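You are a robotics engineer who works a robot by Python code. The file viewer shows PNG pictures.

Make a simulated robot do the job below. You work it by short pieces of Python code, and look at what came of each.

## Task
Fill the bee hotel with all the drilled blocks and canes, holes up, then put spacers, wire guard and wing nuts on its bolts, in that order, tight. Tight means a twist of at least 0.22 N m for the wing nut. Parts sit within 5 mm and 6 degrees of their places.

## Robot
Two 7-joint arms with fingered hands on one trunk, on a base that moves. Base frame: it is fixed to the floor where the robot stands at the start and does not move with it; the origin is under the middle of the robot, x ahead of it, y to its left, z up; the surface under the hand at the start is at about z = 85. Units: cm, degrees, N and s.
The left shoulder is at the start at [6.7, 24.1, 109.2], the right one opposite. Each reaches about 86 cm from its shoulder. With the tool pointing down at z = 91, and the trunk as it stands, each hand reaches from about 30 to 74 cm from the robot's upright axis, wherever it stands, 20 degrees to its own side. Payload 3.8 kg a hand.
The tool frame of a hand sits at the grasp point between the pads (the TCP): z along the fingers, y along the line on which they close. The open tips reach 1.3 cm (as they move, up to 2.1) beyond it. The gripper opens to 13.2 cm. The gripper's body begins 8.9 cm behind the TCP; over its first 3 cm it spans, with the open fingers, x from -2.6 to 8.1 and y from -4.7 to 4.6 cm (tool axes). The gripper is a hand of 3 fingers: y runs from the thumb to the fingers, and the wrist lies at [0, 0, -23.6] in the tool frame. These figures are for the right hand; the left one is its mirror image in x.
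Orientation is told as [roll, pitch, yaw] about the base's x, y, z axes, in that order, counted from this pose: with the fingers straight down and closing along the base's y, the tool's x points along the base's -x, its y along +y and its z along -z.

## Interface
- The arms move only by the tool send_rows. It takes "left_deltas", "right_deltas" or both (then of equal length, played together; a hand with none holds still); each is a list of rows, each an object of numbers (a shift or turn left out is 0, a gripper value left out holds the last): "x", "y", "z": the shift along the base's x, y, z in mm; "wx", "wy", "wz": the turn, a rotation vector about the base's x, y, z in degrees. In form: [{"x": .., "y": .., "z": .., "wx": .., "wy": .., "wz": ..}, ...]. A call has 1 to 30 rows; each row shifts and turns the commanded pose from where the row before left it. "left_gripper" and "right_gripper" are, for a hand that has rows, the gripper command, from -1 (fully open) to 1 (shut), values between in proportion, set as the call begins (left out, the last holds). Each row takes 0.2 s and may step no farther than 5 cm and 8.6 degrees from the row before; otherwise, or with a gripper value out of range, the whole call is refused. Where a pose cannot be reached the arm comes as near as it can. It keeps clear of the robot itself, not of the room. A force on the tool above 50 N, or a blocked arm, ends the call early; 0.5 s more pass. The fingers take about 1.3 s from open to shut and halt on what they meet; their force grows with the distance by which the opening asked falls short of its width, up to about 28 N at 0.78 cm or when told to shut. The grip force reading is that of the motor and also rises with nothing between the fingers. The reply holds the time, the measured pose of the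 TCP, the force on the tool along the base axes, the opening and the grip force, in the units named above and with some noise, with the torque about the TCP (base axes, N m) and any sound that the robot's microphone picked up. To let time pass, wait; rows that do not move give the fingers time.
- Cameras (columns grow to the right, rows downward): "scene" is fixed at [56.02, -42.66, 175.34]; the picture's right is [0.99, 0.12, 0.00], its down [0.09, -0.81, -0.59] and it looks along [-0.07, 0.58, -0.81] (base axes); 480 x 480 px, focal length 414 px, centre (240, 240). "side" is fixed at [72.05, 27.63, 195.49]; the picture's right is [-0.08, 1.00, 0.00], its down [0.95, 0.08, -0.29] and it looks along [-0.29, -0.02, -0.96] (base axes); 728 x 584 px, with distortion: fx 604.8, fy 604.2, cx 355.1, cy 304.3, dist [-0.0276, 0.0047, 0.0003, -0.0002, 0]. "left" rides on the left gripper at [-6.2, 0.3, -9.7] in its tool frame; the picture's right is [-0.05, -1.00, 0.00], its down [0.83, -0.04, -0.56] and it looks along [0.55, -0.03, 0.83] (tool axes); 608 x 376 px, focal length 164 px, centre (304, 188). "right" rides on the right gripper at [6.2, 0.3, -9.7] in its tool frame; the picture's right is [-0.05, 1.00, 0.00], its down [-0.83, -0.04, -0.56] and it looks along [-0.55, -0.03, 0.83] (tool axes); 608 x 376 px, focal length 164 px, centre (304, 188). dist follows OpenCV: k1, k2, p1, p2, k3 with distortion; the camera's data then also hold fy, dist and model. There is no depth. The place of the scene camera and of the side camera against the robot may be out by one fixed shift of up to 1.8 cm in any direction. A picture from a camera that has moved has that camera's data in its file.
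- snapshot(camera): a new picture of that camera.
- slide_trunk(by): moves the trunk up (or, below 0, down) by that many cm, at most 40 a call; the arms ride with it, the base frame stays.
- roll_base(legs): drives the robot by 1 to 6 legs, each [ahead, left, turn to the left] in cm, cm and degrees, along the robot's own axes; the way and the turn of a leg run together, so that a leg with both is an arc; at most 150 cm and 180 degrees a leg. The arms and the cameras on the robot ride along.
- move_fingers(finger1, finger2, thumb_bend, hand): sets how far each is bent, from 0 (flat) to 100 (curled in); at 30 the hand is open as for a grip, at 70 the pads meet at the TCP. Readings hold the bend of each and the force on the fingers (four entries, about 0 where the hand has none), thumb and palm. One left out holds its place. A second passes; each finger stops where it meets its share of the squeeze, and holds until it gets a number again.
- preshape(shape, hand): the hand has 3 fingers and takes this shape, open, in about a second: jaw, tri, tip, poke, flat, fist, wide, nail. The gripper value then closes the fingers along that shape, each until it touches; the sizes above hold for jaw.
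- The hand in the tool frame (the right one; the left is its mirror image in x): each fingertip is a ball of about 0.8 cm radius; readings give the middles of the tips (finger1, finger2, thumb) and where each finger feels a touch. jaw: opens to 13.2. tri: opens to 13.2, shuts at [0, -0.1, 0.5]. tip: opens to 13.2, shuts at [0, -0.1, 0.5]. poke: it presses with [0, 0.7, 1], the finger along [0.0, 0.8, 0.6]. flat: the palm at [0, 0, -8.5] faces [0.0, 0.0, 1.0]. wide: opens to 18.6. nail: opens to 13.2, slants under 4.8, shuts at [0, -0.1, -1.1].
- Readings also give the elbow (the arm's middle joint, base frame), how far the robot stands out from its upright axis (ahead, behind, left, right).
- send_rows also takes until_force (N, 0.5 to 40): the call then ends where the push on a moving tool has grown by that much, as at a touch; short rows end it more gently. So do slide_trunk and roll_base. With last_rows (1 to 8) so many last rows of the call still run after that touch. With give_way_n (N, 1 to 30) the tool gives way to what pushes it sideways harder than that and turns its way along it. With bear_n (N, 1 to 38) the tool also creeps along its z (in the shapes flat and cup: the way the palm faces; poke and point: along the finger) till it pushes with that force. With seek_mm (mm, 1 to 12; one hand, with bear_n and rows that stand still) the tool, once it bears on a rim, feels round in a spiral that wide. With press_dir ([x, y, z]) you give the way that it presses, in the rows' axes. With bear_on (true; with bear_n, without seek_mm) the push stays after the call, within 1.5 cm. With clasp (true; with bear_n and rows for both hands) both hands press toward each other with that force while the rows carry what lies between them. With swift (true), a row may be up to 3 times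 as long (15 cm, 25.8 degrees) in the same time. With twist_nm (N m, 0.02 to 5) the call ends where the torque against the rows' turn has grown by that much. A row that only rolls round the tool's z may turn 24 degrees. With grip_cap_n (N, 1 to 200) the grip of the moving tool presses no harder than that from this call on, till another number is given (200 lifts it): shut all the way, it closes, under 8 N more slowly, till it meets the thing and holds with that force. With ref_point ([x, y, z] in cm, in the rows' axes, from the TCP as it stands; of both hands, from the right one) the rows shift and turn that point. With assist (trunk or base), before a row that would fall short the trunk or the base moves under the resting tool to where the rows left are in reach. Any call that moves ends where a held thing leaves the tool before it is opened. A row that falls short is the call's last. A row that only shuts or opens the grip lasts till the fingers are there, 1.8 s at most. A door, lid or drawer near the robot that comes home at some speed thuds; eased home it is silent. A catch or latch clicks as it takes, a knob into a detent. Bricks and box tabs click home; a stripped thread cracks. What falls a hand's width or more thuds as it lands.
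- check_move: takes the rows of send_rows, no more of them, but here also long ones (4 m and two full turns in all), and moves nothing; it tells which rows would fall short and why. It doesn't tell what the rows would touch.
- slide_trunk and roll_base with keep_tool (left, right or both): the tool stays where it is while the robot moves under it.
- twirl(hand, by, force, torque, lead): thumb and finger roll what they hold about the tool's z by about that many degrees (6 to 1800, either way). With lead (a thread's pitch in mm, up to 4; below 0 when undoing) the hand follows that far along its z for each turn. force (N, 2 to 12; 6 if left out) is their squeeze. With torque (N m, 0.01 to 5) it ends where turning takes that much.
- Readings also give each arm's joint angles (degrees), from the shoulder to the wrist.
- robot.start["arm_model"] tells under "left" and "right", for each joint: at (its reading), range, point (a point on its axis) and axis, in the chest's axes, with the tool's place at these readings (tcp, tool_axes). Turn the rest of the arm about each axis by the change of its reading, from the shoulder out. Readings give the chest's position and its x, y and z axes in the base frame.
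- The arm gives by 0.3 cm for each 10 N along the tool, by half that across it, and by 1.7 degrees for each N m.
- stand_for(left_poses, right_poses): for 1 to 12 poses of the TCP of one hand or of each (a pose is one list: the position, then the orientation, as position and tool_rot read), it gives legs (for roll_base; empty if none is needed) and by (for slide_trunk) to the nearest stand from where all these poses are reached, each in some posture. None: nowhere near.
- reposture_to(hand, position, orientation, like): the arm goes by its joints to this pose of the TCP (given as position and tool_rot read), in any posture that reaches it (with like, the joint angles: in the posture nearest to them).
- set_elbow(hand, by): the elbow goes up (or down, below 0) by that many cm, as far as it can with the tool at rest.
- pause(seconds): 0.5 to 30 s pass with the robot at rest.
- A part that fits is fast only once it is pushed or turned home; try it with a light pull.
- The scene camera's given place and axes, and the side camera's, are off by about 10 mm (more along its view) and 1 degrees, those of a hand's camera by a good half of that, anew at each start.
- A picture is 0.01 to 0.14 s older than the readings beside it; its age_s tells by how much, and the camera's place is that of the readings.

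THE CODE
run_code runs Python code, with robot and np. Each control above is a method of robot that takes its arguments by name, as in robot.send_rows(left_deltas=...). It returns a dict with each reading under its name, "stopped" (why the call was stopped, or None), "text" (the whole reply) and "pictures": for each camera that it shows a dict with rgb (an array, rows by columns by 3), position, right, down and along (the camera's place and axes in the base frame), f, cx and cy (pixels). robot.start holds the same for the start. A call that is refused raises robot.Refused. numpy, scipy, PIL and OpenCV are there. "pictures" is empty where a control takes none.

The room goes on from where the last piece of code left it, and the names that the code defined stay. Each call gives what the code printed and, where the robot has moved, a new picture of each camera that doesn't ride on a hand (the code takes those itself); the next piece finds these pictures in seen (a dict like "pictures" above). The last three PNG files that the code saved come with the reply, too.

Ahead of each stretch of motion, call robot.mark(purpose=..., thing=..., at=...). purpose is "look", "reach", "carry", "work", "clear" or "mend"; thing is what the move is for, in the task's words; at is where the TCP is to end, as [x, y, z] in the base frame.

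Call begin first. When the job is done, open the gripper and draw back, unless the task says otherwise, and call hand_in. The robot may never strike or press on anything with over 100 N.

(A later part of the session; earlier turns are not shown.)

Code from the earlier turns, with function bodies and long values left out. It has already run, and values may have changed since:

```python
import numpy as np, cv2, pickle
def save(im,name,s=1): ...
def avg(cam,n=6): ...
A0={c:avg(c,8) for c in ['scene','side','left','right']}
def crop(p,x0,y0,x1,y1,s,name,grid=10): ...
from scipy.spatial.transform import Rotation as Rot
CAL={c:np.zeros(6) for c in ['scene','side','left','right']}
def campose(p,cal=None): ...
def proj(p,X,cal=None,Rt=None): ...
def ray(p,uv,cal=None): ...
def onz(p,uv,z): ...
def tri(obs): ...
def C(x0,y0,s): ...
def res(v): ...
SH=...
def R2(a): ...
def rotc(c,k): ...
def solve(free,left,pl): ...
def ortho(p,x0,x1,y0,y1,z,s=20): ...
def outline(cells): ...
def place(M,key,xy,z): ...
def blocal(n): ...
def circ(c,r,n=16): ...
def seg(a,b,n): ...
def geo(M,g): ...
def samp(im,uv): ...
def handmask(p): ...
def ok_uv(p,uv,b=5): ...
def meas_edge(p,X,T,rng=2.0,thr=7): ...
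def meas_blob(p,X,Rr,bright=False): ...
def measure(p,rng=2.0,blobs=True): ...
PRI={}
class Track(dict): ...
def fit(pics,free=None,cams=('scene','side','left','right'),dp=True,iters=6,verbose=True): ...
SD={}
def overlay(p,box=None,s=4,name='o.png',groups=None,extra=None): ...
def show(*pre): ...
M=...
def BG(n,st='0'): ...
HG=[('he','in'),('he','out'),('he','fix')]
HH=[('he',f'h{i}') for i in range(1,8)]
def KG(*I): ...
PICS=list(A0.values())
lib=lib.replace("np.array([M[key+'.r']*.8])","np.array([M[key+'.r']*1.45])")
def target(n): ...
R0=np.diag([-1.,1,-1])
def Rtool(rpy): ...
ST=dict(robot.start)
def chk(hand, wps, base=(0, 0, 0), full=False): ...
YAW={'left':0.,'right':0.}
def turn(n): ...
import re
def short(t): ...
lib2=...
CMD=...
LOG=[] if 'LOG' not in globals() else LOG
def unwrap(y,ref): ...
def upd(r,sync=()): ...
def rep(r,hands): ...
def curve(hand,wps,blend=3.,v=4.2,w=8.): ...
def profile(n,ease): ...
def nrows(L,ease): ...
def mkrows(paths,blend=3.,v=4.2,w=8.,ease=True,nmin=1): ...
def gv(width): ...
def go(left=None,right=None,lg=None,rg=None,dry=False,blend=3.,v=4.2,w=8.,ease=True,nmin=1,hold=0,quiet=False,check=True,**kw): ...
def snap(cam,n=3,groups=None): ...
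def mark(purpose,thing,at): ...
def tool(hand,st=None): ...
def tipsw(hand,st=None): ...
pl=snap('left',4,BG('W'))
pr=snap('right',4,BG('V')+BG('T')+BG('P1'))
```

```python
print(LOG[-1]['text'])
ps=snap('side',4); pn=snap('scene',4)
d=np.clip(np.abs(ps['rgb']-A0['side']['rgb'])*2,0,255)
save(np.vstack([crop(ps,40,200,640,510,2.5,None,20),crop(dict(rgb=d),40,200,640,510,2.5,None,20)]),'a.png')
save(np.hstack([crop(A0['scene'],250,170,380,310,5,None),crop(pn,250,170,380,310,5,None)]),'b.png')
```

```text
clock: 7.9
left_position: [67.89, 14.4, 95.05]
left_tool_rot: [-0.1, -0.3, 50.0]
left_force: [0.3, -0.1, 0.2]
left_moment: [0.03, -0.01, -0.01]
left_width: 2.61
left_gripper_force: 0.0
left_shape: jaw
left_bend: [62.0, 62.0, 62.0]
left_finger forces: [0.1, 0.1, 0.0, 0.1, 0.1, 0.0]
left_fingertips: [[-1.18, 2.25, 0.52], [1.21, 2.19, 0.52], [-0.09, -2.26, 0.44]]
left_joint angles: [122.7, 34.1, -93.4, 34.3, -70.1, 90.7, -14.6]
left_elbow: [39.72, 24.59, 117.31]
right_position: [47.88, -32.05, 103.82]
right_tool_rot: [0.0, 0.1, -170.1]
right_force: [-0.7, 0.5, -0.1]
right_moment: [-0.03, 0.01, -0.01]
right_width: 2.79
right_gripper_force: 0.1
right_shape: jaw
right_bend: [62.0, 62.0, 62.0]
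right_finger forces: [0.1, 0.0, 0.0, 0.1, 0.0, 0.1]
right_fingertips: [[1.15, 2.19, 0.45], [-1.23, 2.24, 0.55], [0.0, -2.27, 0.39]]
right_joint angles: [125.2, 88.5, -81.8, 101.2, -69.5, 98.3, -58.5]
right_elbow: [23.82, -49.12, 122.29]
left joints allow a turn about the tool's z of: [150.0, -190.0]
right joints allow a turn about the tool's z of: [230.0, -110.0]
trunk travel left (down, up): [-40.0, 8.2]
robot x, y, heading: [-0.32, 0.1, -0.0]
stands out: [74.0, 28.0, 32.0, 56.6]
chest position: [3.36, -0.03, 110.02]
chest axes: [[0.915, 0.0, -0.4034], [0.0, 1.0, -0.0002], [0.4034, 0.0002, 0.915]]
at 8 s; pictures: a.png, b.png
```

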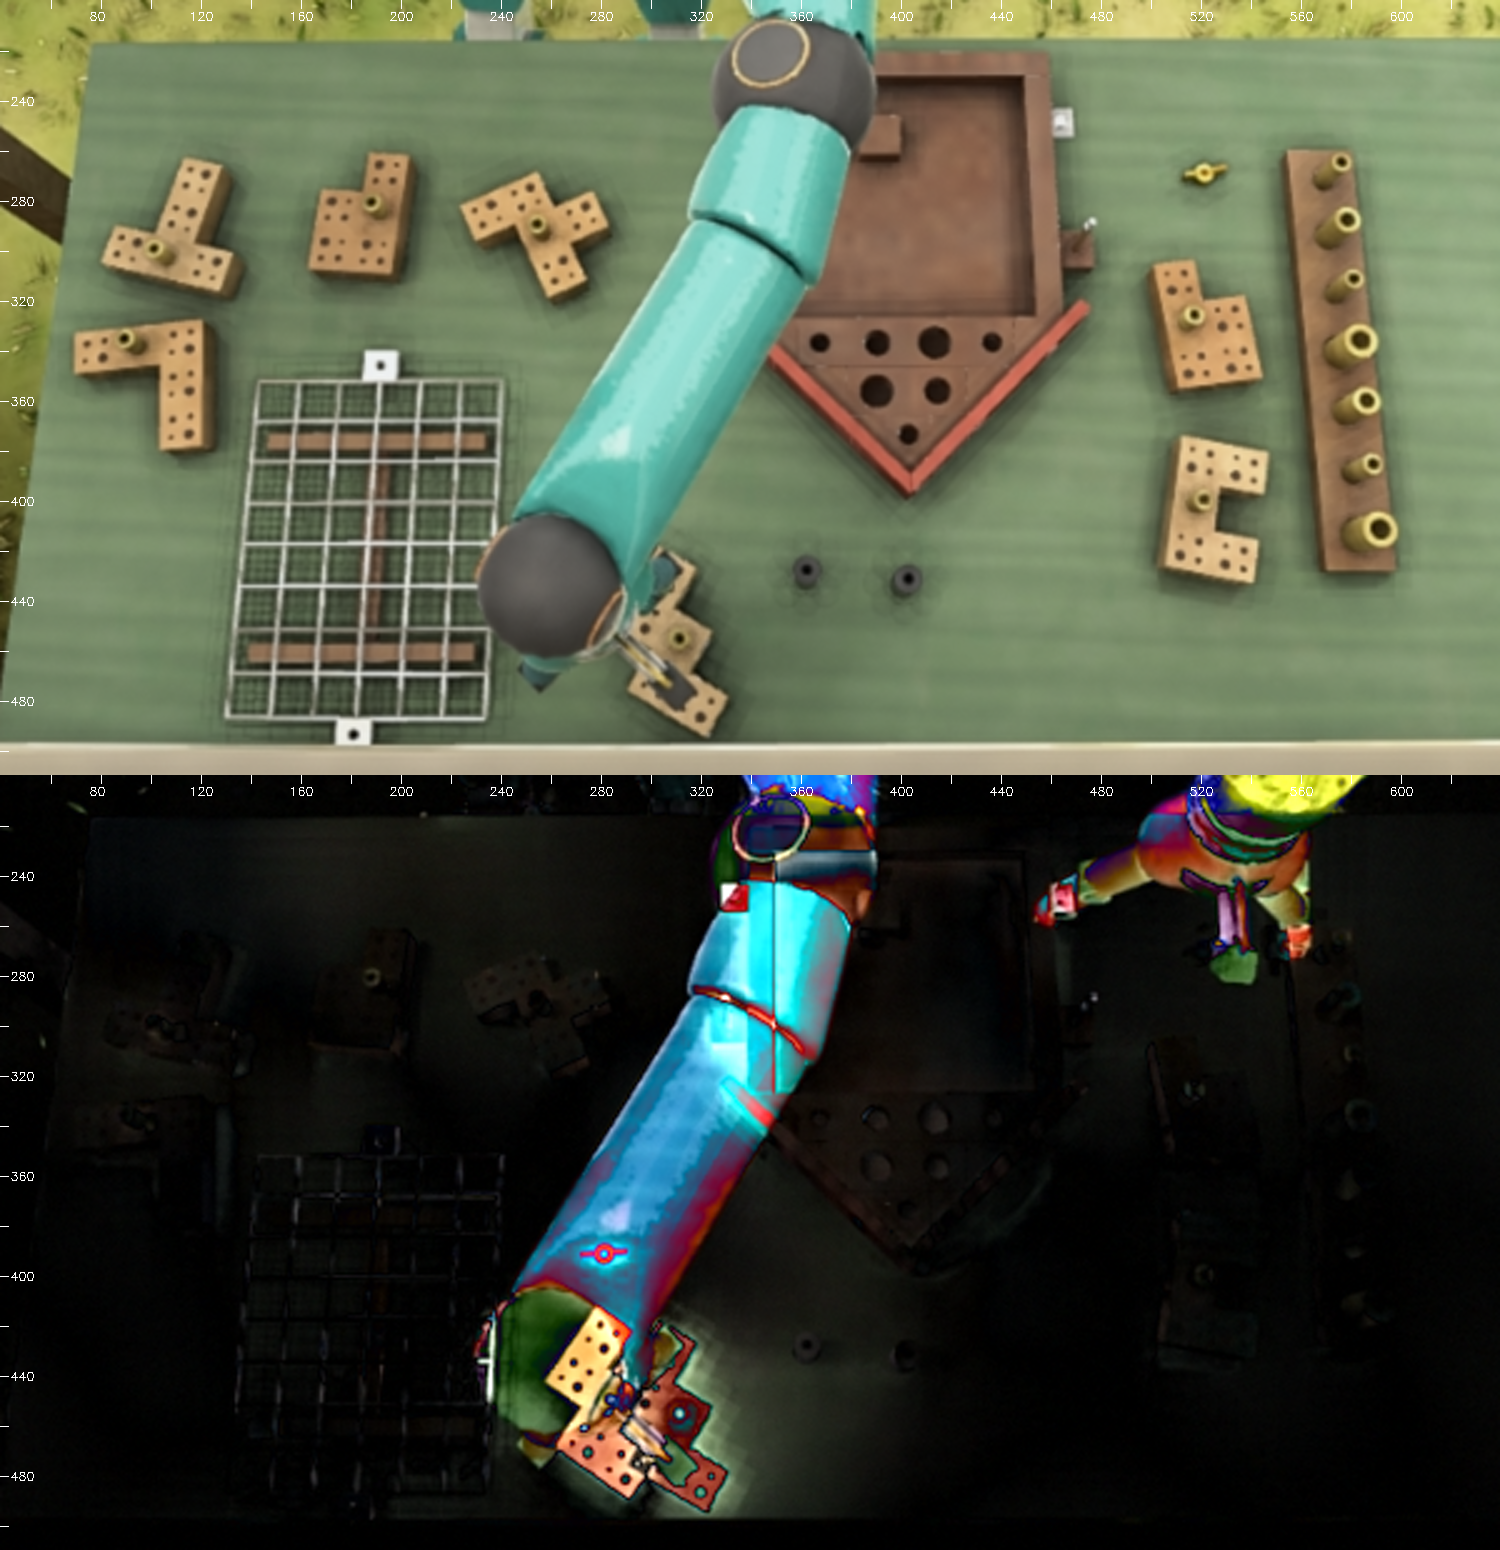

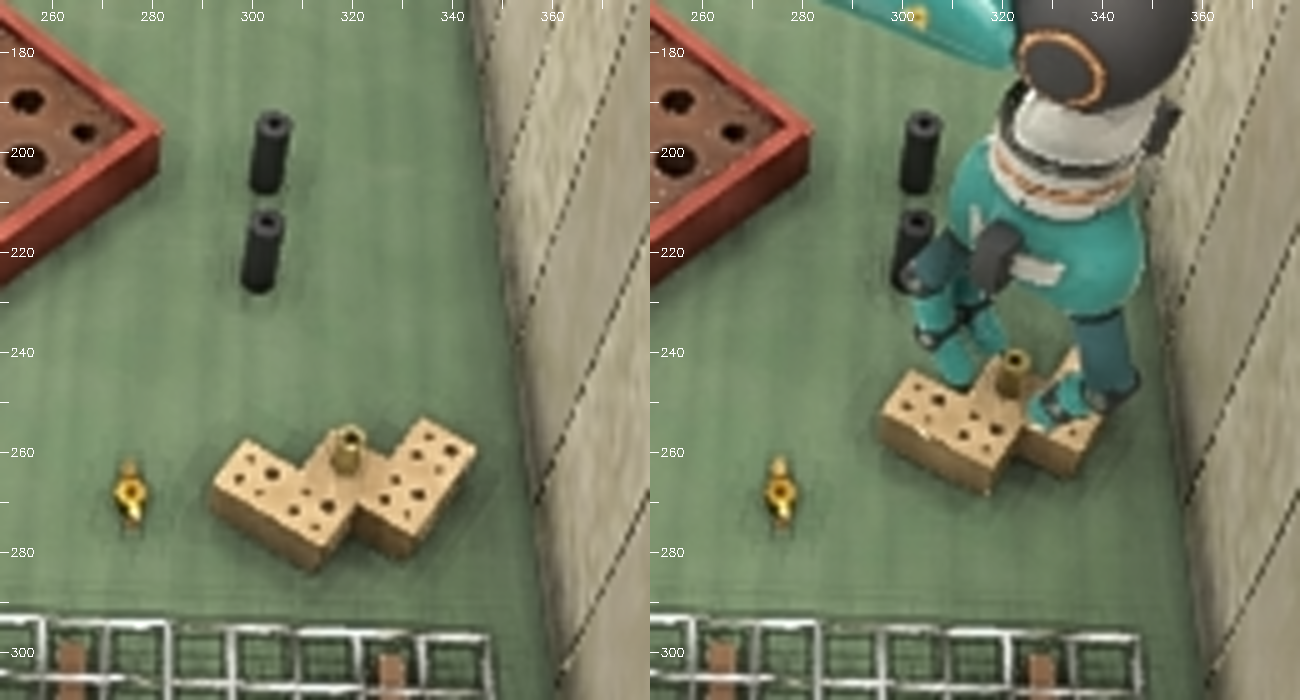

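```python
lib=lib.replace("""    for key,uv,sg in p.get('man',[]):
        p['obs'].append((('pt',key),""","""    for key,uv,sg in p.get('man',[]):
        p['obs'].append((key if isinstance(key,tuple) else ('pt',key),""")
sd_=SD; exec(lib)
q=onz(ps,np.array([311.,455]),90.7); M['W_1.x'],M['W_1.y'],M['W_1.t']=q[0],q[1],-29.5; print(q)
c=C(0,0,2.5)
pl['groups']=[]; pl['man']=[(('bk','W_1'),c(700,276),.5),('sp1',c(377,150),.5),('g1',c(739,685),.7),('g2',c(1075,520),.7),(('bk','P1_0'),c(642,773),.7),(('bk','V_0'),c(856,803),.7)]
pr['groups']=[]; pr['man']=[(('bk','V_0'),c(605,274),.3),(('bk','T_0'),c(602,396),.3),(('bk','P1_0'),c(366,435),.3),(('bk','F_0'),c(150,402),.3),('g1',c(296,224),.3)]
ps['groups']=[('bk','W_1')]; pn['groups']=[]
PICS+=[pl,pr,ps]
for p in[pl,pr,ps]: measure(p)
fit(PICS)
pl['groups']=BG('W','1')+[('pt','sp1'),('he','h7'),('he','h5'),('he','h2'),('he','h1')]; pr['groups']=BG('V')+BG('T')+BG('P1')+BG('F')+[('pt','g1')]
M['sp1.br']=.65;M['sp2.br']=.65
pl['man']=pl['man'][2:]
ps['groups']=BG('W','1'); ps['ex']=[(0,0,309,448),(0,0,296,470),(296,455,318,483)]; ps.pop('mask')
for rng,bl in[(4,False),(2,False),(1.5,True),(1.2,True)]:
    for p in[pl,pr,ps]: measure(p,rng,bl)
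    fit(PICS,verbose=rng<1.3)
pr['man']=[]
for p in PICS: measure(p,1.2)
fit(PICS)
print({k:round(float(v),3) for k,v in M.items() if '.' not in k}); show('W_1.','V_0.','H.','sp1'); print(pl['dp'],pr['dp'],SD['W_1.x'],SD['zb'])
overlay(pl,(0,0,460,340),3,'a.png',extra=tipsw('left'));overlay(pr,(0,0,400,260),3.5,'b.png',extra=tipsw('right'))
```

```text
[68.51 19.06 90.7 ]
scene [ 1.39  0.97  0.03 -0.05 -1.35 -0.03] +- [0.1  0.19 0.25 0.04 0.05 0.05]
side [-0.99  0.68 -0.66 -0.17  0.13  0.8 ] +- [0.11 0.18 0.29 0.08 0.05 0.05]
left [-0.16 -0.07 -0.44  0.11 -0.52 -0.13] +- [0.06 0.17 0.25 0.09 0.08 0.09]
right [-0.33 -0.79 -0.55 -0.01 -0.09 -0.08] +- [0.05 0.18 0.25 0.14 0.08 0.08]
med res [('sc', 988, 0.15), ('si', 1016, 0.1), ('le', 512, 0.11), ('ri', 362, 0.13), ('le', 12, 0.4), ('ri', 10, 0.17), ('si', 2, 0.07)]
scene [ 1.38  1.01 -0.02 -0.04 -1.36 -0.04] +- [0.09 0.19 0.25 0.03 0.05 0.04]
side [-1.    0.7  -0.73 -0.15  0.14  0.78] +- [0.11 0.17 0.29 0.08 0.05 0.04]
left [-0.19 -0.02 -0.42  0.18 -0.5  -0.07] +- [0.04 0.17 0.25 0.08 0.07 0.07]
right [-0.37 -0.83 -0.56  0.   -0.02 -0.09] +- [0.03 0.17 0.25 0.09 0.07 0.07]
med res [('sc', 988, 0.14), ('si', 1016, 0.1), ('le', 512, 0.1), ('ri', 362, 0.12), ('le', 170, 0.16), ('ri', 326, 0.14), ('si', 34, 0.22)]
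scene [ 1.39  1.01 -0.03 -0.04 -1.36 -0.04] +- [0.09 0.19 0.25 0.03 0.05 0.04]
side [-1.    0.69 -0.73 -0.15  0.14  0.78] +- [0.11 0.17 0.29 0.08 0.05 0.04]
left [-0.19 -0.02 -0.42  0.18 -0.51 -0.07] +- [0.04 0.17 0.25 0.08 0.07 0.07]
right [-0.36 -0.84 -0.56 -0.01 -0.02 -0.08] +- [0.03 0.17 0.25 0.09 0.07 0.07]
med res [('sc', 990, 0.14), ('si', 1016, 0.1), ('le', 512, 0.1), ('ri', 362, 0.12), ('le', 170, 0.16), ('ri', 316, 0.14), ('si', 34, 0.22)]
{'p': 3.193, 'e': 0.037, 'zb': 87.783, 'dzf': 0.6, 'hd': 0.627, 'kh': 2.416, 'a': 9.637, 'w': 1.975, 'zh': 88.377, 'zf': 88.368, 'fh': 1.572, 'zk': 91.021}
W_1. {'x': 68.73, 'y': 18.94, 't': -26.13}
V_0. {'x': 50.66, 'y': -23.12, 't': 10.32}
H. {'x': 35.0, 'y': 32.52, 't': 4.22}
sp1 {'.x': 63.49, '.y': 27.16, '.z': 90.01, '.br': 0.65}
[ 0.   -0.    0.03 -0.02 -0.02 -0.06] [ 0.    0.   -0.02 -0.1  -0.05  0.04] 0.03587256114468572 0.2948411088005294
at 8 s; pictures: a.png, b.png
```

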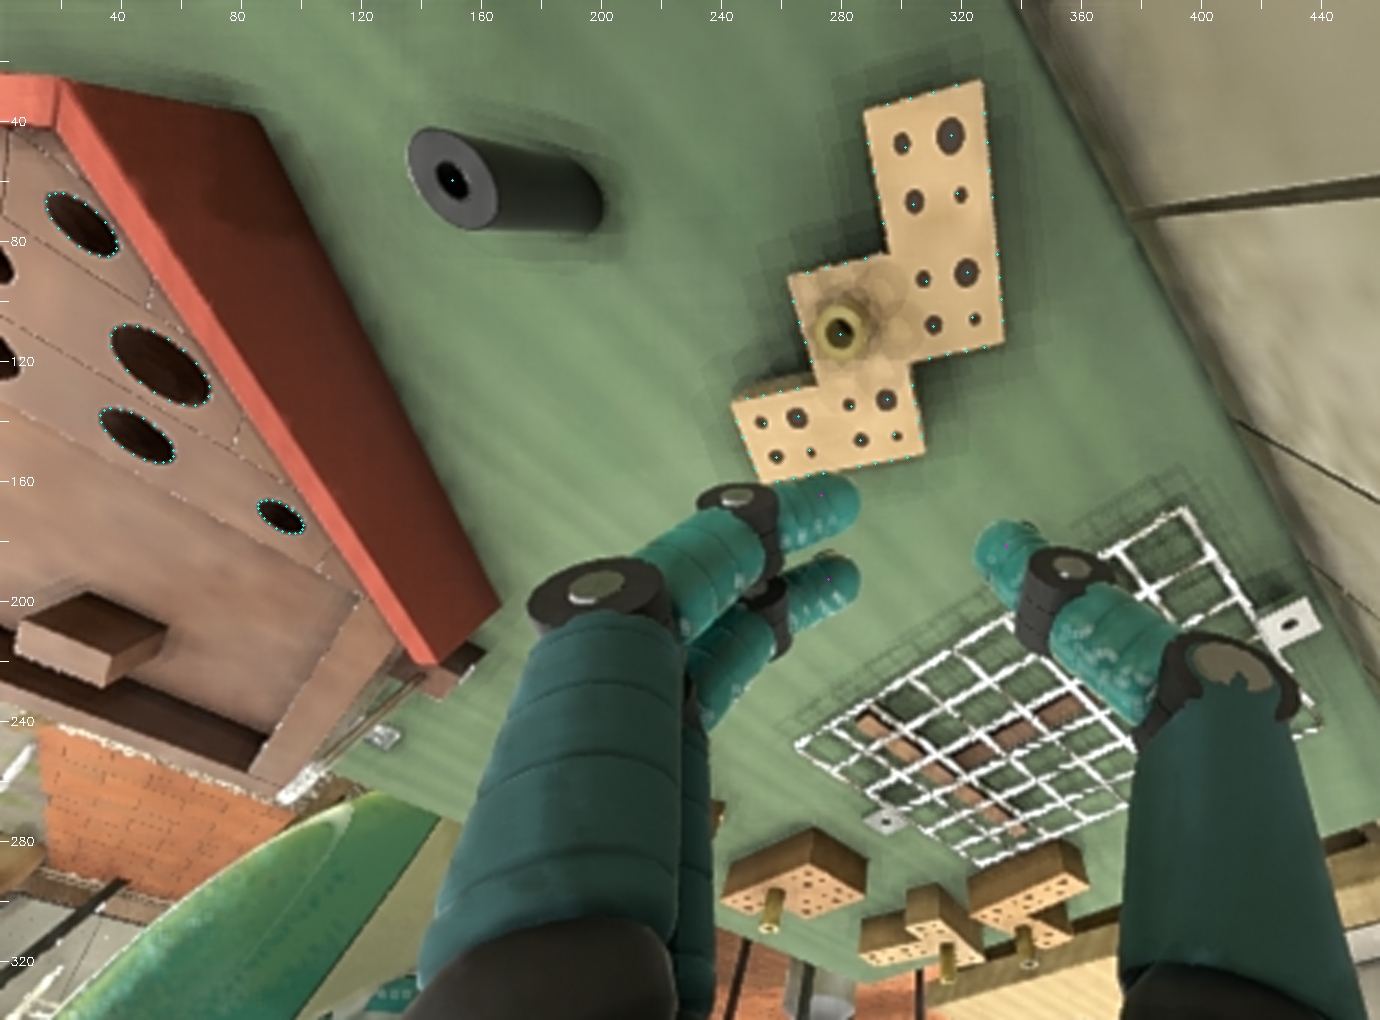

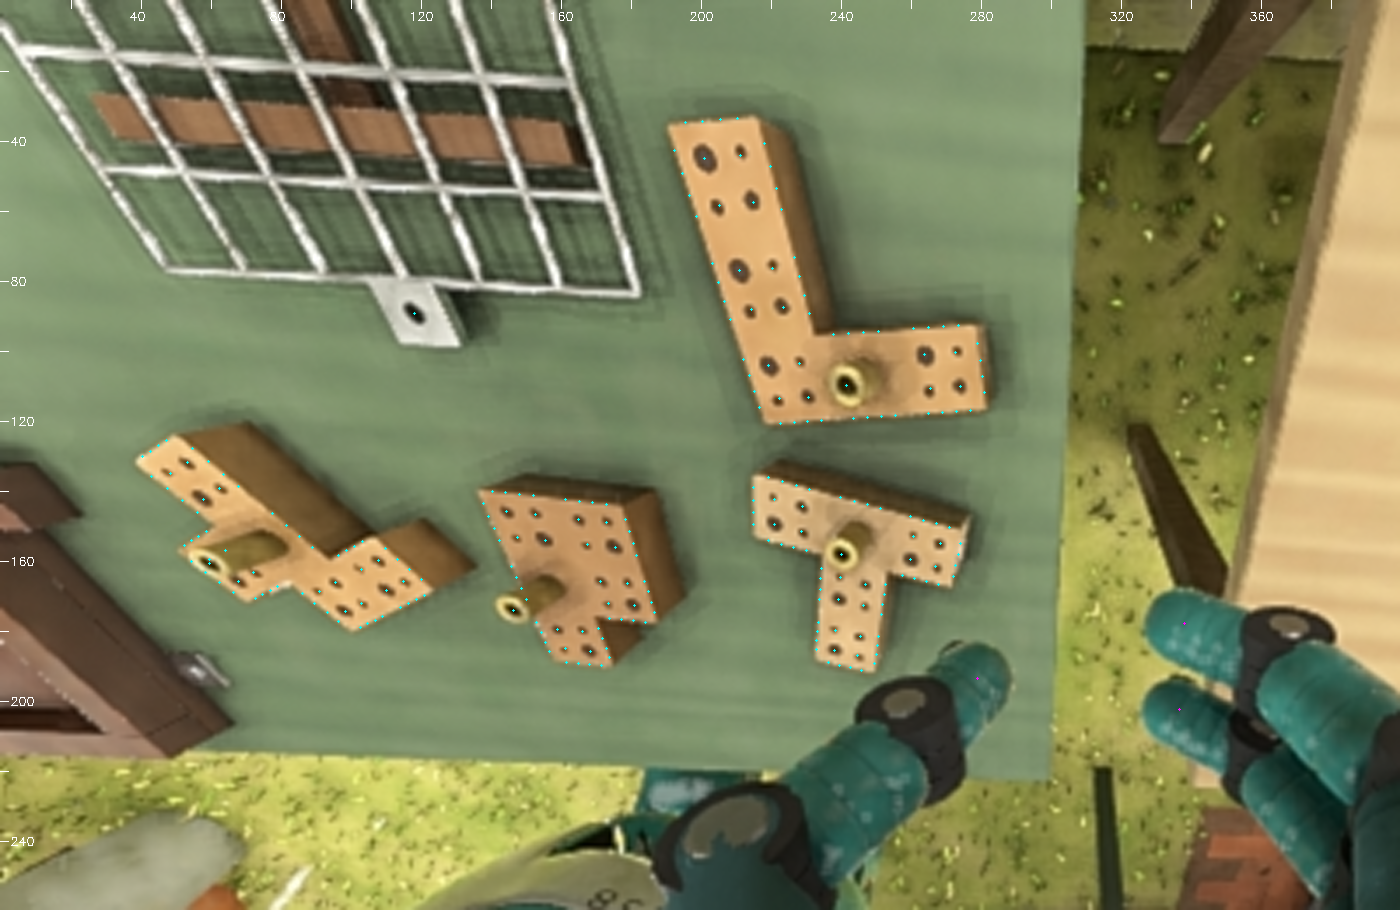

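```python
PRI['p']=(3.2,.003)
fit(PICS,verbose=False)
def ydir(yaw): return R2(yaw)@np.array([0,1.])
def grip_xy(xy,yaw,off=.3): return np.array(xy)-off*ydir(yaw)
def bxy(k): return np.array([M[k+'.x'],M[k+'.y']])
g=grip_xy(bxy('W_1'),50); zg=M['zb']+2.0
print(g,zg)
mark('reach','drilled block (W shape)',[*g,zg])
r=go(left=[[*g,93.5,50],[*g,zg,50]],blend=1.5,v=2.5)
pl=snap('left',3,BG('W','1')+[('pt','sp1')])
for rng in[2,1.2]:
    measure(pl,rng); fit(PICS+[pl],verbose=False)
PICS.append(pl); show('W_1.'); print(pl['dp'],M['zb'],CAL['left'])
overlay(pl,(150,20,450,280),4,'a.png',extra=tipsw('left'))
```

```text
[68.97 18.76] 89.75955044283663
t 9.5 stopped None
  left pos [69.03, 18.88, 89.82] rot [-0.1, -0.3, 50.0] cmd [68.97 18.76 89.76] F [0.4, 0.1, 0.4] M [-0.04, 0.01, 0.02] w 2.61 g 0.0 ff [0.1, 0.0, 0.0]
  * left joints allow a turn about the tool's z of: [150.0, -190.0]
W_1. {'x': 68.75, 'y': 18.96, 't': -26.2}
[-0.01  0.02 -0.01  0.03  0.02 -0.01] 87.76217258528524 [-0.22 -0.05 -0.43  0.18 -0.52 -0.05]
at 9 s; pictures: scene, side, a.png
```

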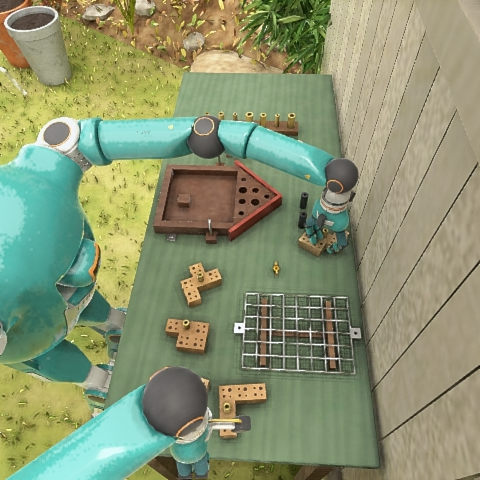

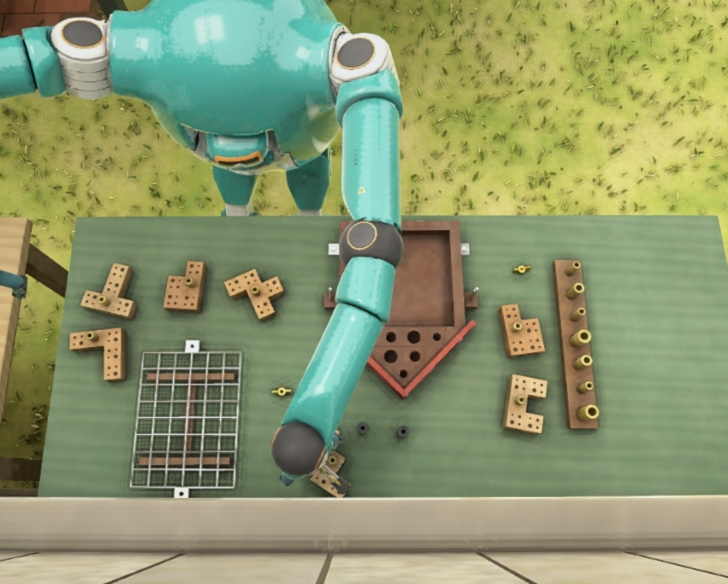

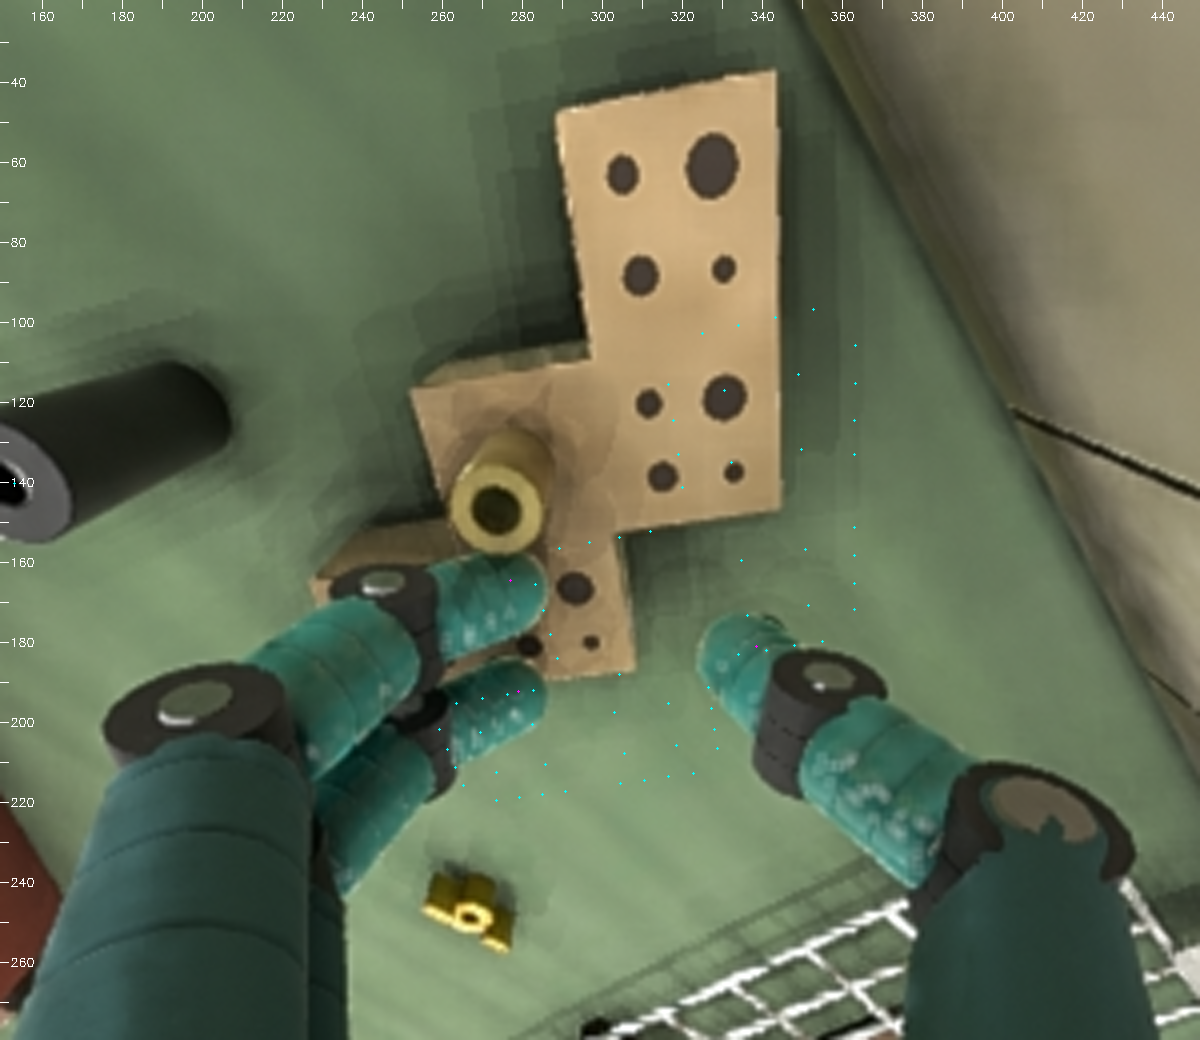

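```python
PICS.pop(); fit(PICS,verbose=False)
pa=pl; c=C(150,20,4)
print(onz(pa,c(496,510),M['zb']+M['kh']))
r=upd(robot.pause(seconds=1.0)); rep(r,['left'])
pl=snap('left',3)
print('diff',np.abs(pl['rgb']-pa['rgb'])[30:200,220:350].mean())
save(np.hstack([crop(pa,130,20,400,280,3,None),crop(pl,130,20,400,280,3,None)]),'a.png')
```

```text
[69.07 22.44 90.18]
t 10.5 stopped None
  left pos [69.02, 18.84, 89.87] rot [-0.1, -0.3, 50.0] cmd [68.97 18.76 89.76] F [0.3, -0.3, -0.2] M [0.0, -0.01, 0.02] w 2.61 g 0.1 ff [0.0, 0.0, 0.0]
  * left_mean force: [-0.29, -0.43, 0.01]
  * right_mean force: [0.1, -0.01, -0.19]
diff 5.013505
at 10 s; pictures: scene, side, a.png
```

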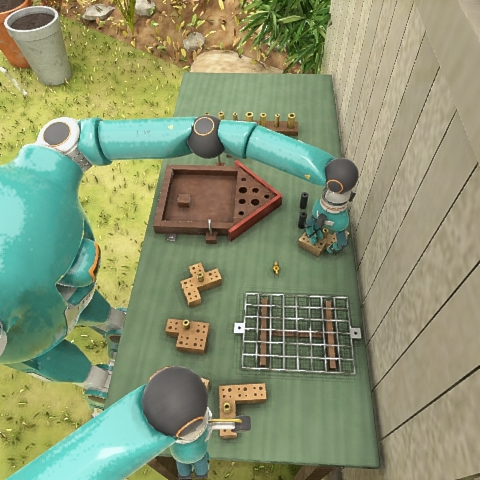

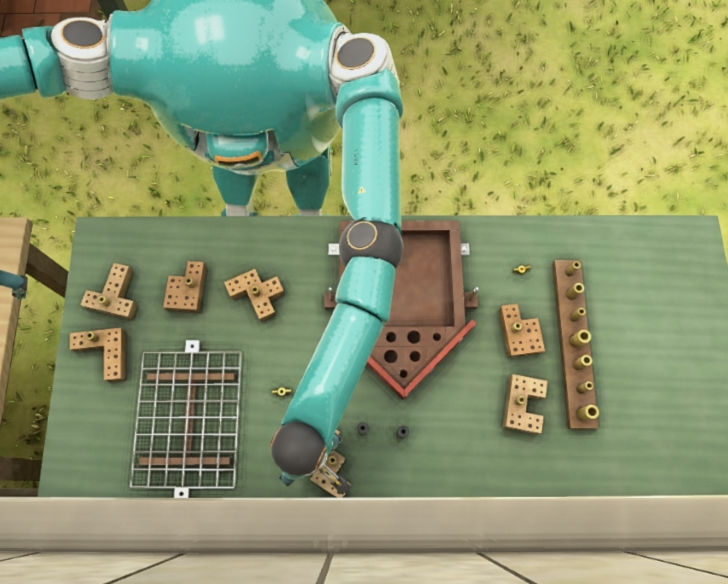

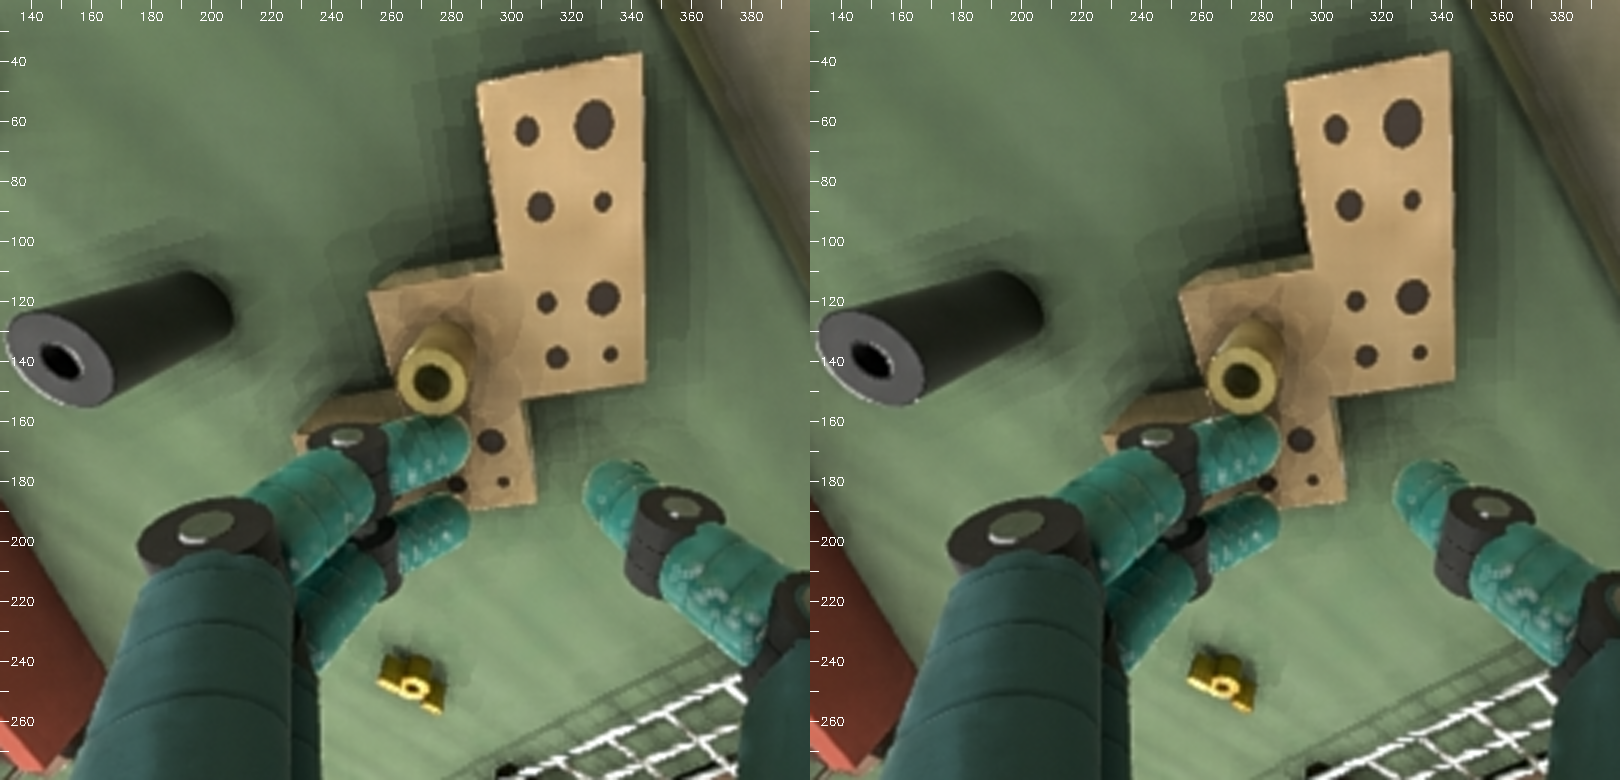

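```python
q=onz(pl,c(496,508),M['zb']+M['kh']); M['W_2.x'],M['W_2.y'],M['W_2.t']=q[0],q[1],-24
pl['groups']=BG('W','2')+[('pt','sp1')]; pl.pop('mask',None)
for rng,bl in[(4,False),(3,False),(2,True),(1.2,True)]:
    measure(pl,rng,bl); fit(PICS+[pl],verbose=False,iters=4)
PICS.append(pl); show('W_2.'); print(np.median(np.abs(pl['r'])),len(pl['r']))
assert np.median(np.abs(pl['r']))<.4
g=grip_xy(bxy('W_2'),50)-[.05,.1]; zg=M['zb']+2.0
mark('mend','drilled block (W shape)',[*g,zg])
p0=CMD['left']['p']
r=go(left=[[p0[0],p0[1],92.6,50],[*g,92.6,50],[*g,zg,50]],blend=1.0,v=2.0)
pl=snap('left',3,BG('W','2')+[('pt','sp1')])
overlay(pl,(150,20,450,280),4,'a.png',extra=tipsw('left'))
```

```text
W_2. {'x': 69.11, 'y': 22.37, 't': -28.62}
0.3058895801794108 61
t 12.1 stopped None
  left pos [69.19, 22.02, 89.76] rot [-0.2, -0.2, 49.9] cmd [69.29 22.08 89.78] F [0.6, -0.5, 0.2] M [-0.01, 0.01, 0.01] w 2.61 g 0.1 ff [0.0, 0.1, 0.1]
  * left joints allow a turn about the tool's z of: [150.0, -200.0]
at 12 s; pictures: scene, side, a.png
```

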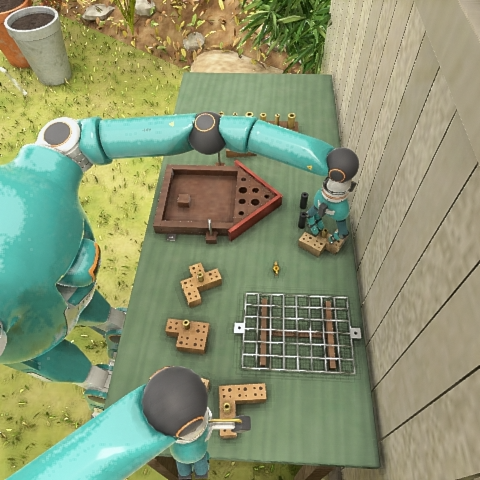

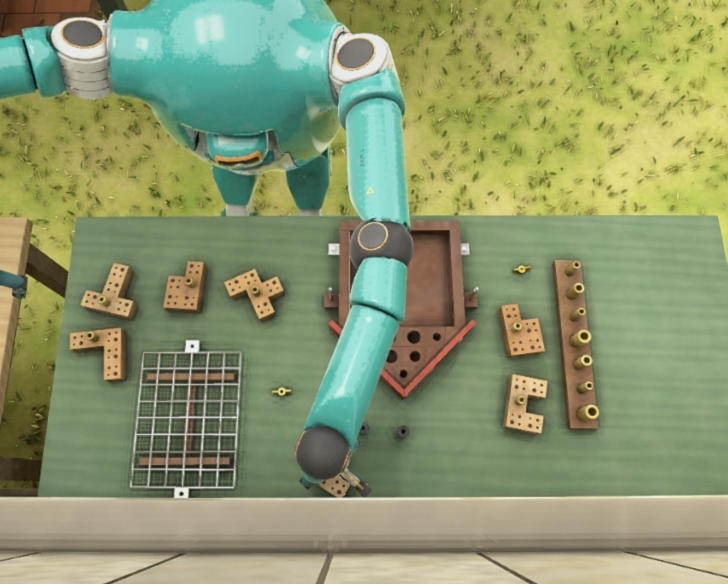

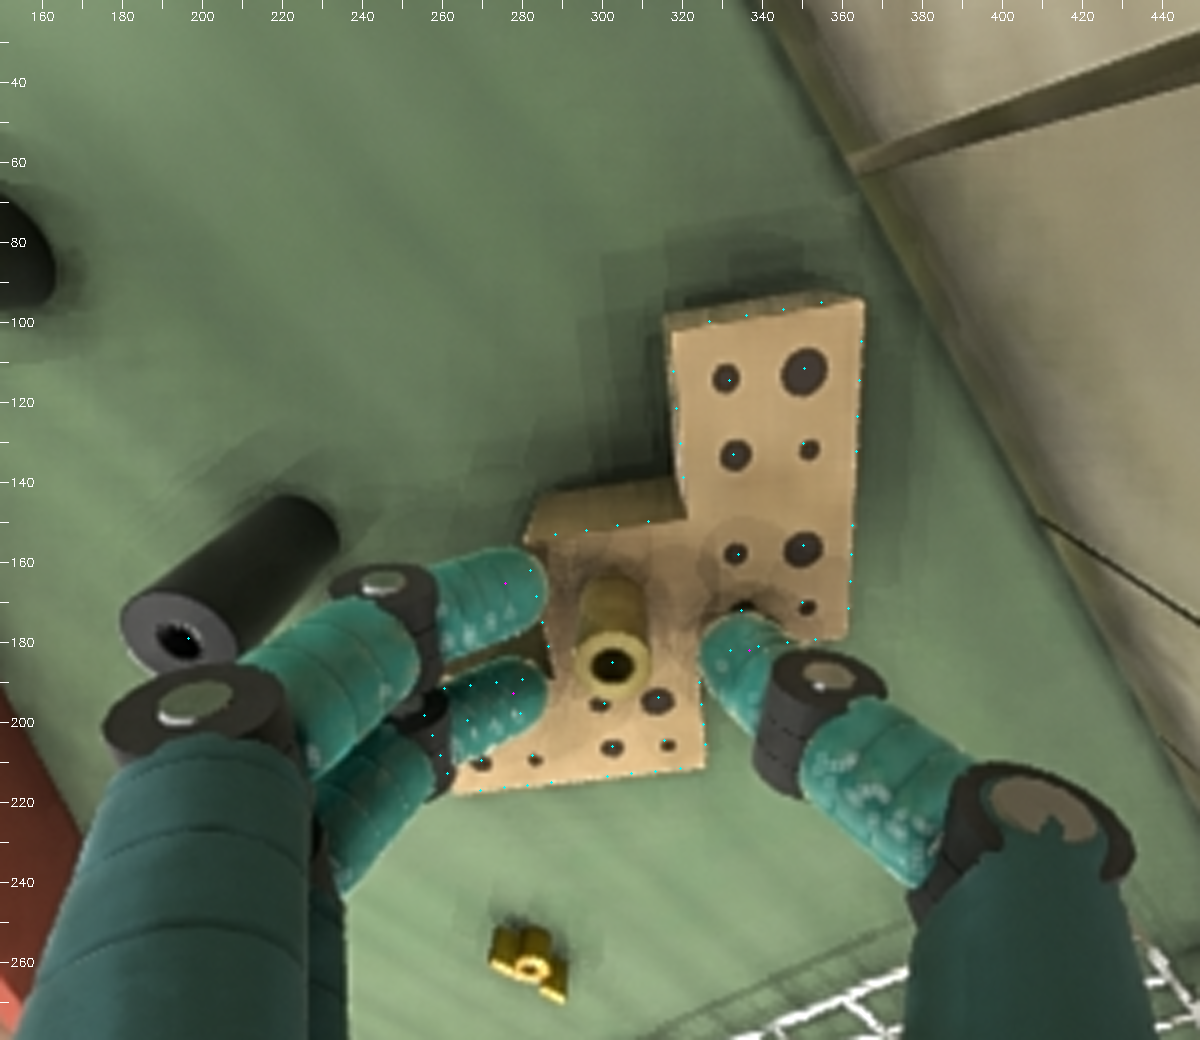

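```python
pW0=pl
def grip(hand,cap=20,width=0):
    r=upd(robot.send_rows(**{hand+'_deltas':[dict(x=0.)],hand+'_gripper':gv(width)},grip_cap_n=cap)); rep(r,[hand]); print('  tips',ST[hand+'_fingertips']); return r
r=grip('left',20)
pg=snap('left',3,BG('W','2'))
p0=CMD['left']['p']
save(np.hstack([overlay(pW0,(230,80,390,230),5,None),overlay(pg,(230,80,390,230),5,None)]),'a.png')
```

```text
t 13.4 stopped None
  left pos [69.2, 22.04, 89.73] rot [-0.1, -0.2, 50.0] cmd [69.29 22.08 89.78] F [0.0, -0.3, -0.2] M [-0.01, -0.02, 0.0] w 0.28 g 19.9 ff [6.1, 0.9, 0.1]
  * left_mean force: [0.07, -0.28, 0.09]
  * left_touch: [[-0.71, 0.87, 0.61], [0.45, 0.45, 0.37], [-0.19, -0.29, 0.37]]
  * right_mean force: [0.04, 0.01, -0.09]
  * left joints allow a turn about the tool's z of: [150.0, -200.0]
  tips [[-1.16, 1.24, 0.58], [1.21, 0.49, 0.46], [-0.07, -0.98, 0.38]]
at 13 s; pictures: scene, side, a.png
```

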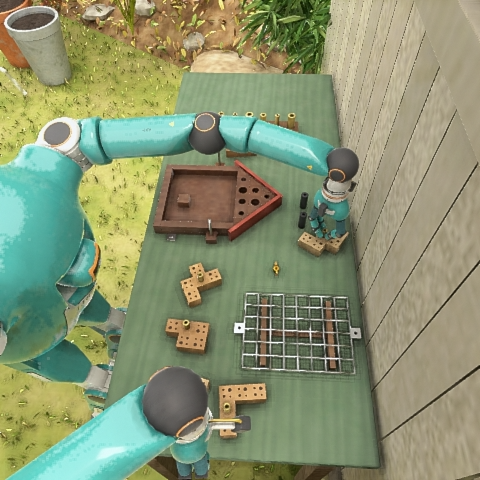

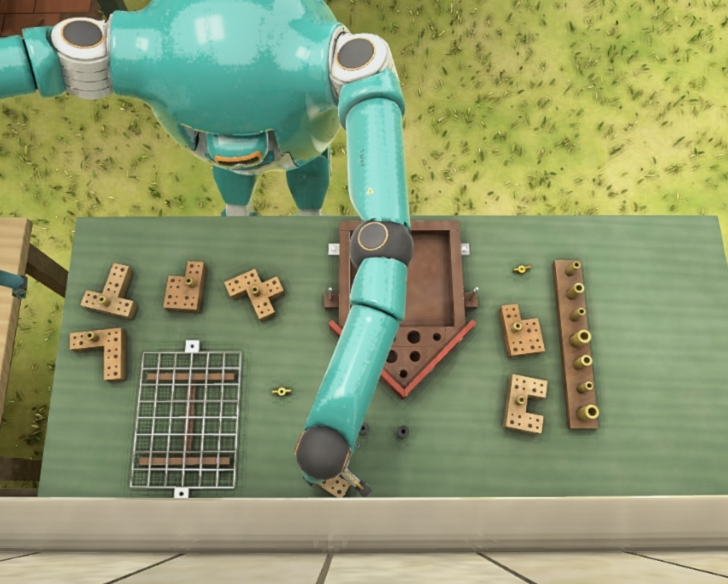

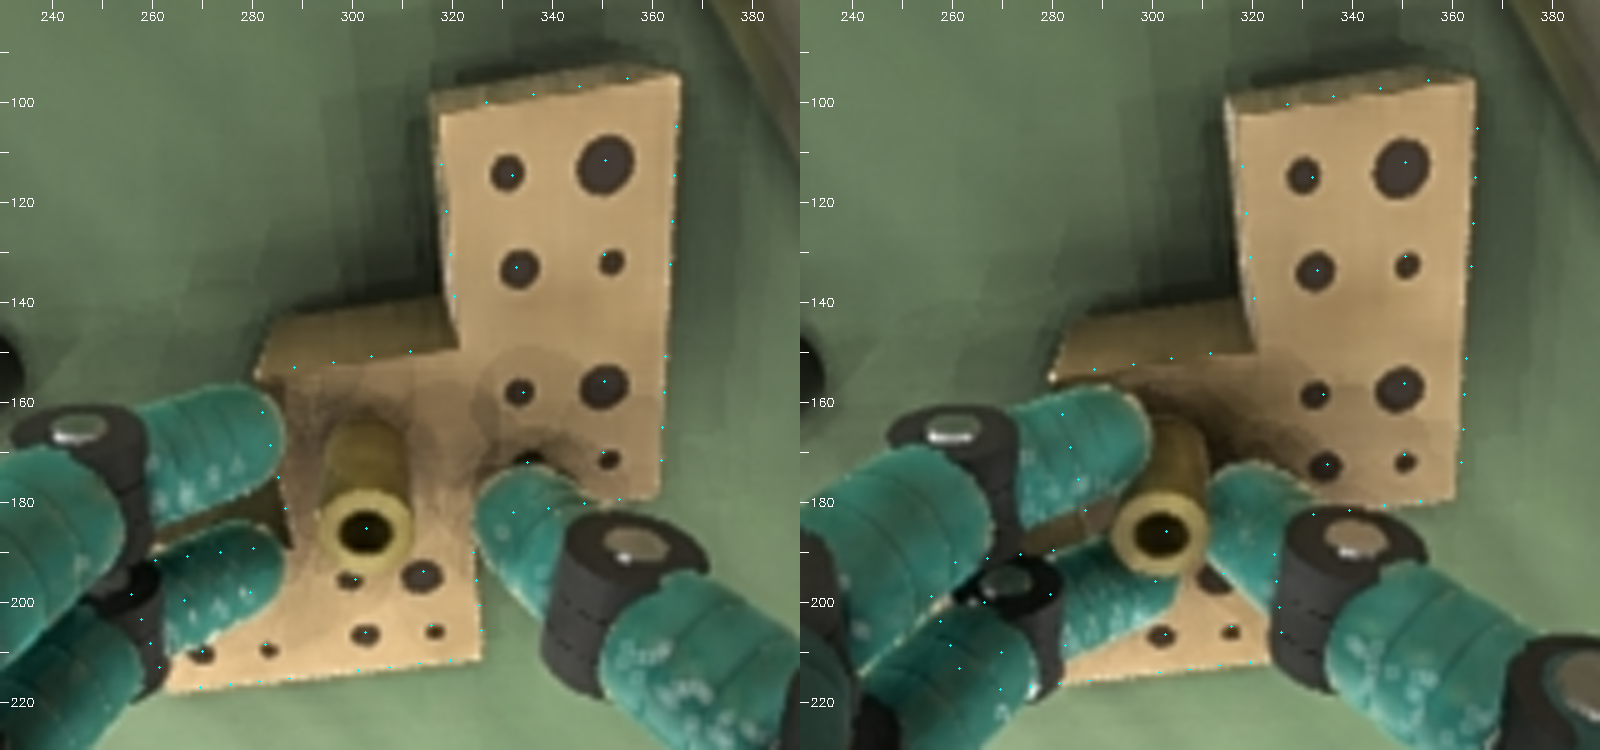

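```python
print(ST['left_finger forces'],ST['left_bend'])
lib=lib.replace("place(M,key,hc*p+hd*M['hd'],z)","place(M,key,hc*p+hd*.63+np.tile([[M[f'{n}.o{k}x'],M[f'{n}.o{k}y']] for k in range(4)],(4,1)),z)")
lib=lib.replace("PRI={}\n","").replace("SD={}; ",""); exec(lib)
for n in SH:
    for k in range(4):
        for a in 'xy': M[f'{n}.o{k}{a}']=0.; PRI[f'{n}.o{k}{a}']=(0,.05)
PICS.append(pW0)
for rng in[2,1.5,1.2]:
    for p in PICS[-2:]: measure(p,rng)
    fit(PICS,verbose=rng<1.3,iters=3)
print({k:round(float(v),3) for k,v in M.items() if '.' not in k}); show('W_2.','H.',*[n+'.o' for n in SH]); print(pW0['dp'])
q,t=target('W'); yw=50+t-M['W_2.t']; g=grip_xy(q,yw); print(q,t,yw)
p0=CMD['left']['p']
mark('carry','drilled block (W shape)',[*g,96])
r=go(left=[[p0[0]-.5,p0[1],98,50],[52,25,101,62],[g[0]+2,g[1],100.5,yw],[g[0],g[1],95,yw]],blend=3)
print(ST['left_finger forces'],ST['left_fingertips'])
pl=snap('left',3,HG+HH)
overlay(pl,None,2.5,'a.png')
```

```text
[6.1, 0.9, 0.1, 0.1, 6.8, 0.0] [67.0, 72.0, 69.0]
scene [ 1.39  0.96 -0.05 -0.06 -1.36 -0.07] +- [0.08 0.18 0.24 0.03 0.05 0.04]
side [-0.92  0.69 -0.72 -0.15  0.1   0.76] +- [0.1  0.16 0.29 0.07 0.04 0.04]
left [-0.17 -0.02 -0.41  0.19 -0.49 -0.1 ] +- [0.04 0.17 0.25 0.07 0.06 0.07]
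right [-0.36 -0.87 -0.58 -0.08 -0.03 -0.1 ] +- [0.03 0.17 0.25 0.08 0.06 0.07]
med res [('si', 1016, 0.07), ('le', 512, 0.08), ('ri', 362, 0.11), ('le', 170, 0.09), ('ri', 316, 0.08), ('si', 34, 0.17), ('le', 61, 0.11), ('le', 60, 0.12)]
{'p': 3.197, 'e': 0.045, 'zb': 87.821, 'dzf': 0.6, 'hd': 0.625, 'kh': 2.405, 'a': 9.633, 'w': 1.974, 'zh': 88.407, 'zf': 88.397, 'fh': 1.571, 'zk': 91.047}
W_2. {'x': 69.11, 'y': 22.34, 't': -28.81}
H. {'x': 34.99, 'y': 32.5, 't': 4.25}
T.o {'0x': 0.06, '0y': 0.06, '1x': -0.03, '1y': 0.03, '2x': 0.02, '2y': -0.03, '3x': -0.07, '3y': -0.08}
V.o {'0x': -0.03, '0y': -0.02, '1x': 0.07, '1y': -0.07, '2x': -0.07, '2y': 0.07, '3x': 0.03, '3y': 0.03}
P1.o {'0x': -0.03, '0y': -0.02, '1x': 0.08, '1y': -0.06, '2x': -0.06, '2y': 0.07, '3x': 0.03, '3y': 0.03}
F.o {'0x': 0.06, '0y': 0.06, '1x': -0.03, '1y': 0.03, '2x': 0.03, '2y': -0.02, '3x': -0.05, '3y': -0.07}
W.o {'0x': -0.02, '0y': -0.02, '1x': 0.07, '1y': -0.07, '2x': -0.07, '2y': 0.07, '3x': 0.03, '3y': 0.03}
P2.o {'0x': 0.08, '0y': 0.07, '1x': -0.02, '1y': 0.04, '2x': 0.04, '2y': -0.02, '3x': -0.05, '3y': -0.05}
U.o {'0x': 0.05, '0y': 0.07, '1x': -0.02, '1y': 0.03, '2x': 0.02, '2y': -0.02, '3x': -0.07, '3y': -0.07}
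[ 0.    0.01 -0.03  0.03 -0.03 -0.01]
[30.56 27.36] 4.252254936385754 83.05785151147379
t 17.3 stopped None
  left pos [31.09, 27.42, 95.07] rot [0.0, 0.1, 83.1] cmd [30.86 27.32 95.  ] F [0.1, 1.4, -0.4] M [0.0, 0.0, 0.01] w 0.0 g 20.3 ff [16.4, 13.9, 0.0]
  * left_touch: [[-0.72, 1.23, -0.16], [0.65, 0.92, -0.59], [-0.01, 0.34, 0.0]]
  * left joints allow a turn about the tool's z of: [230.0, -110.0]
[16.4, 13.9, 0.0, 0.0, 11.9, 0.0] [[-1.18, 0.49, 0.39], [1.24, -0.27, -0.02], [0.0, -0.12, 0.09]]
at 17 s; pictures: scene, side, a.png
```

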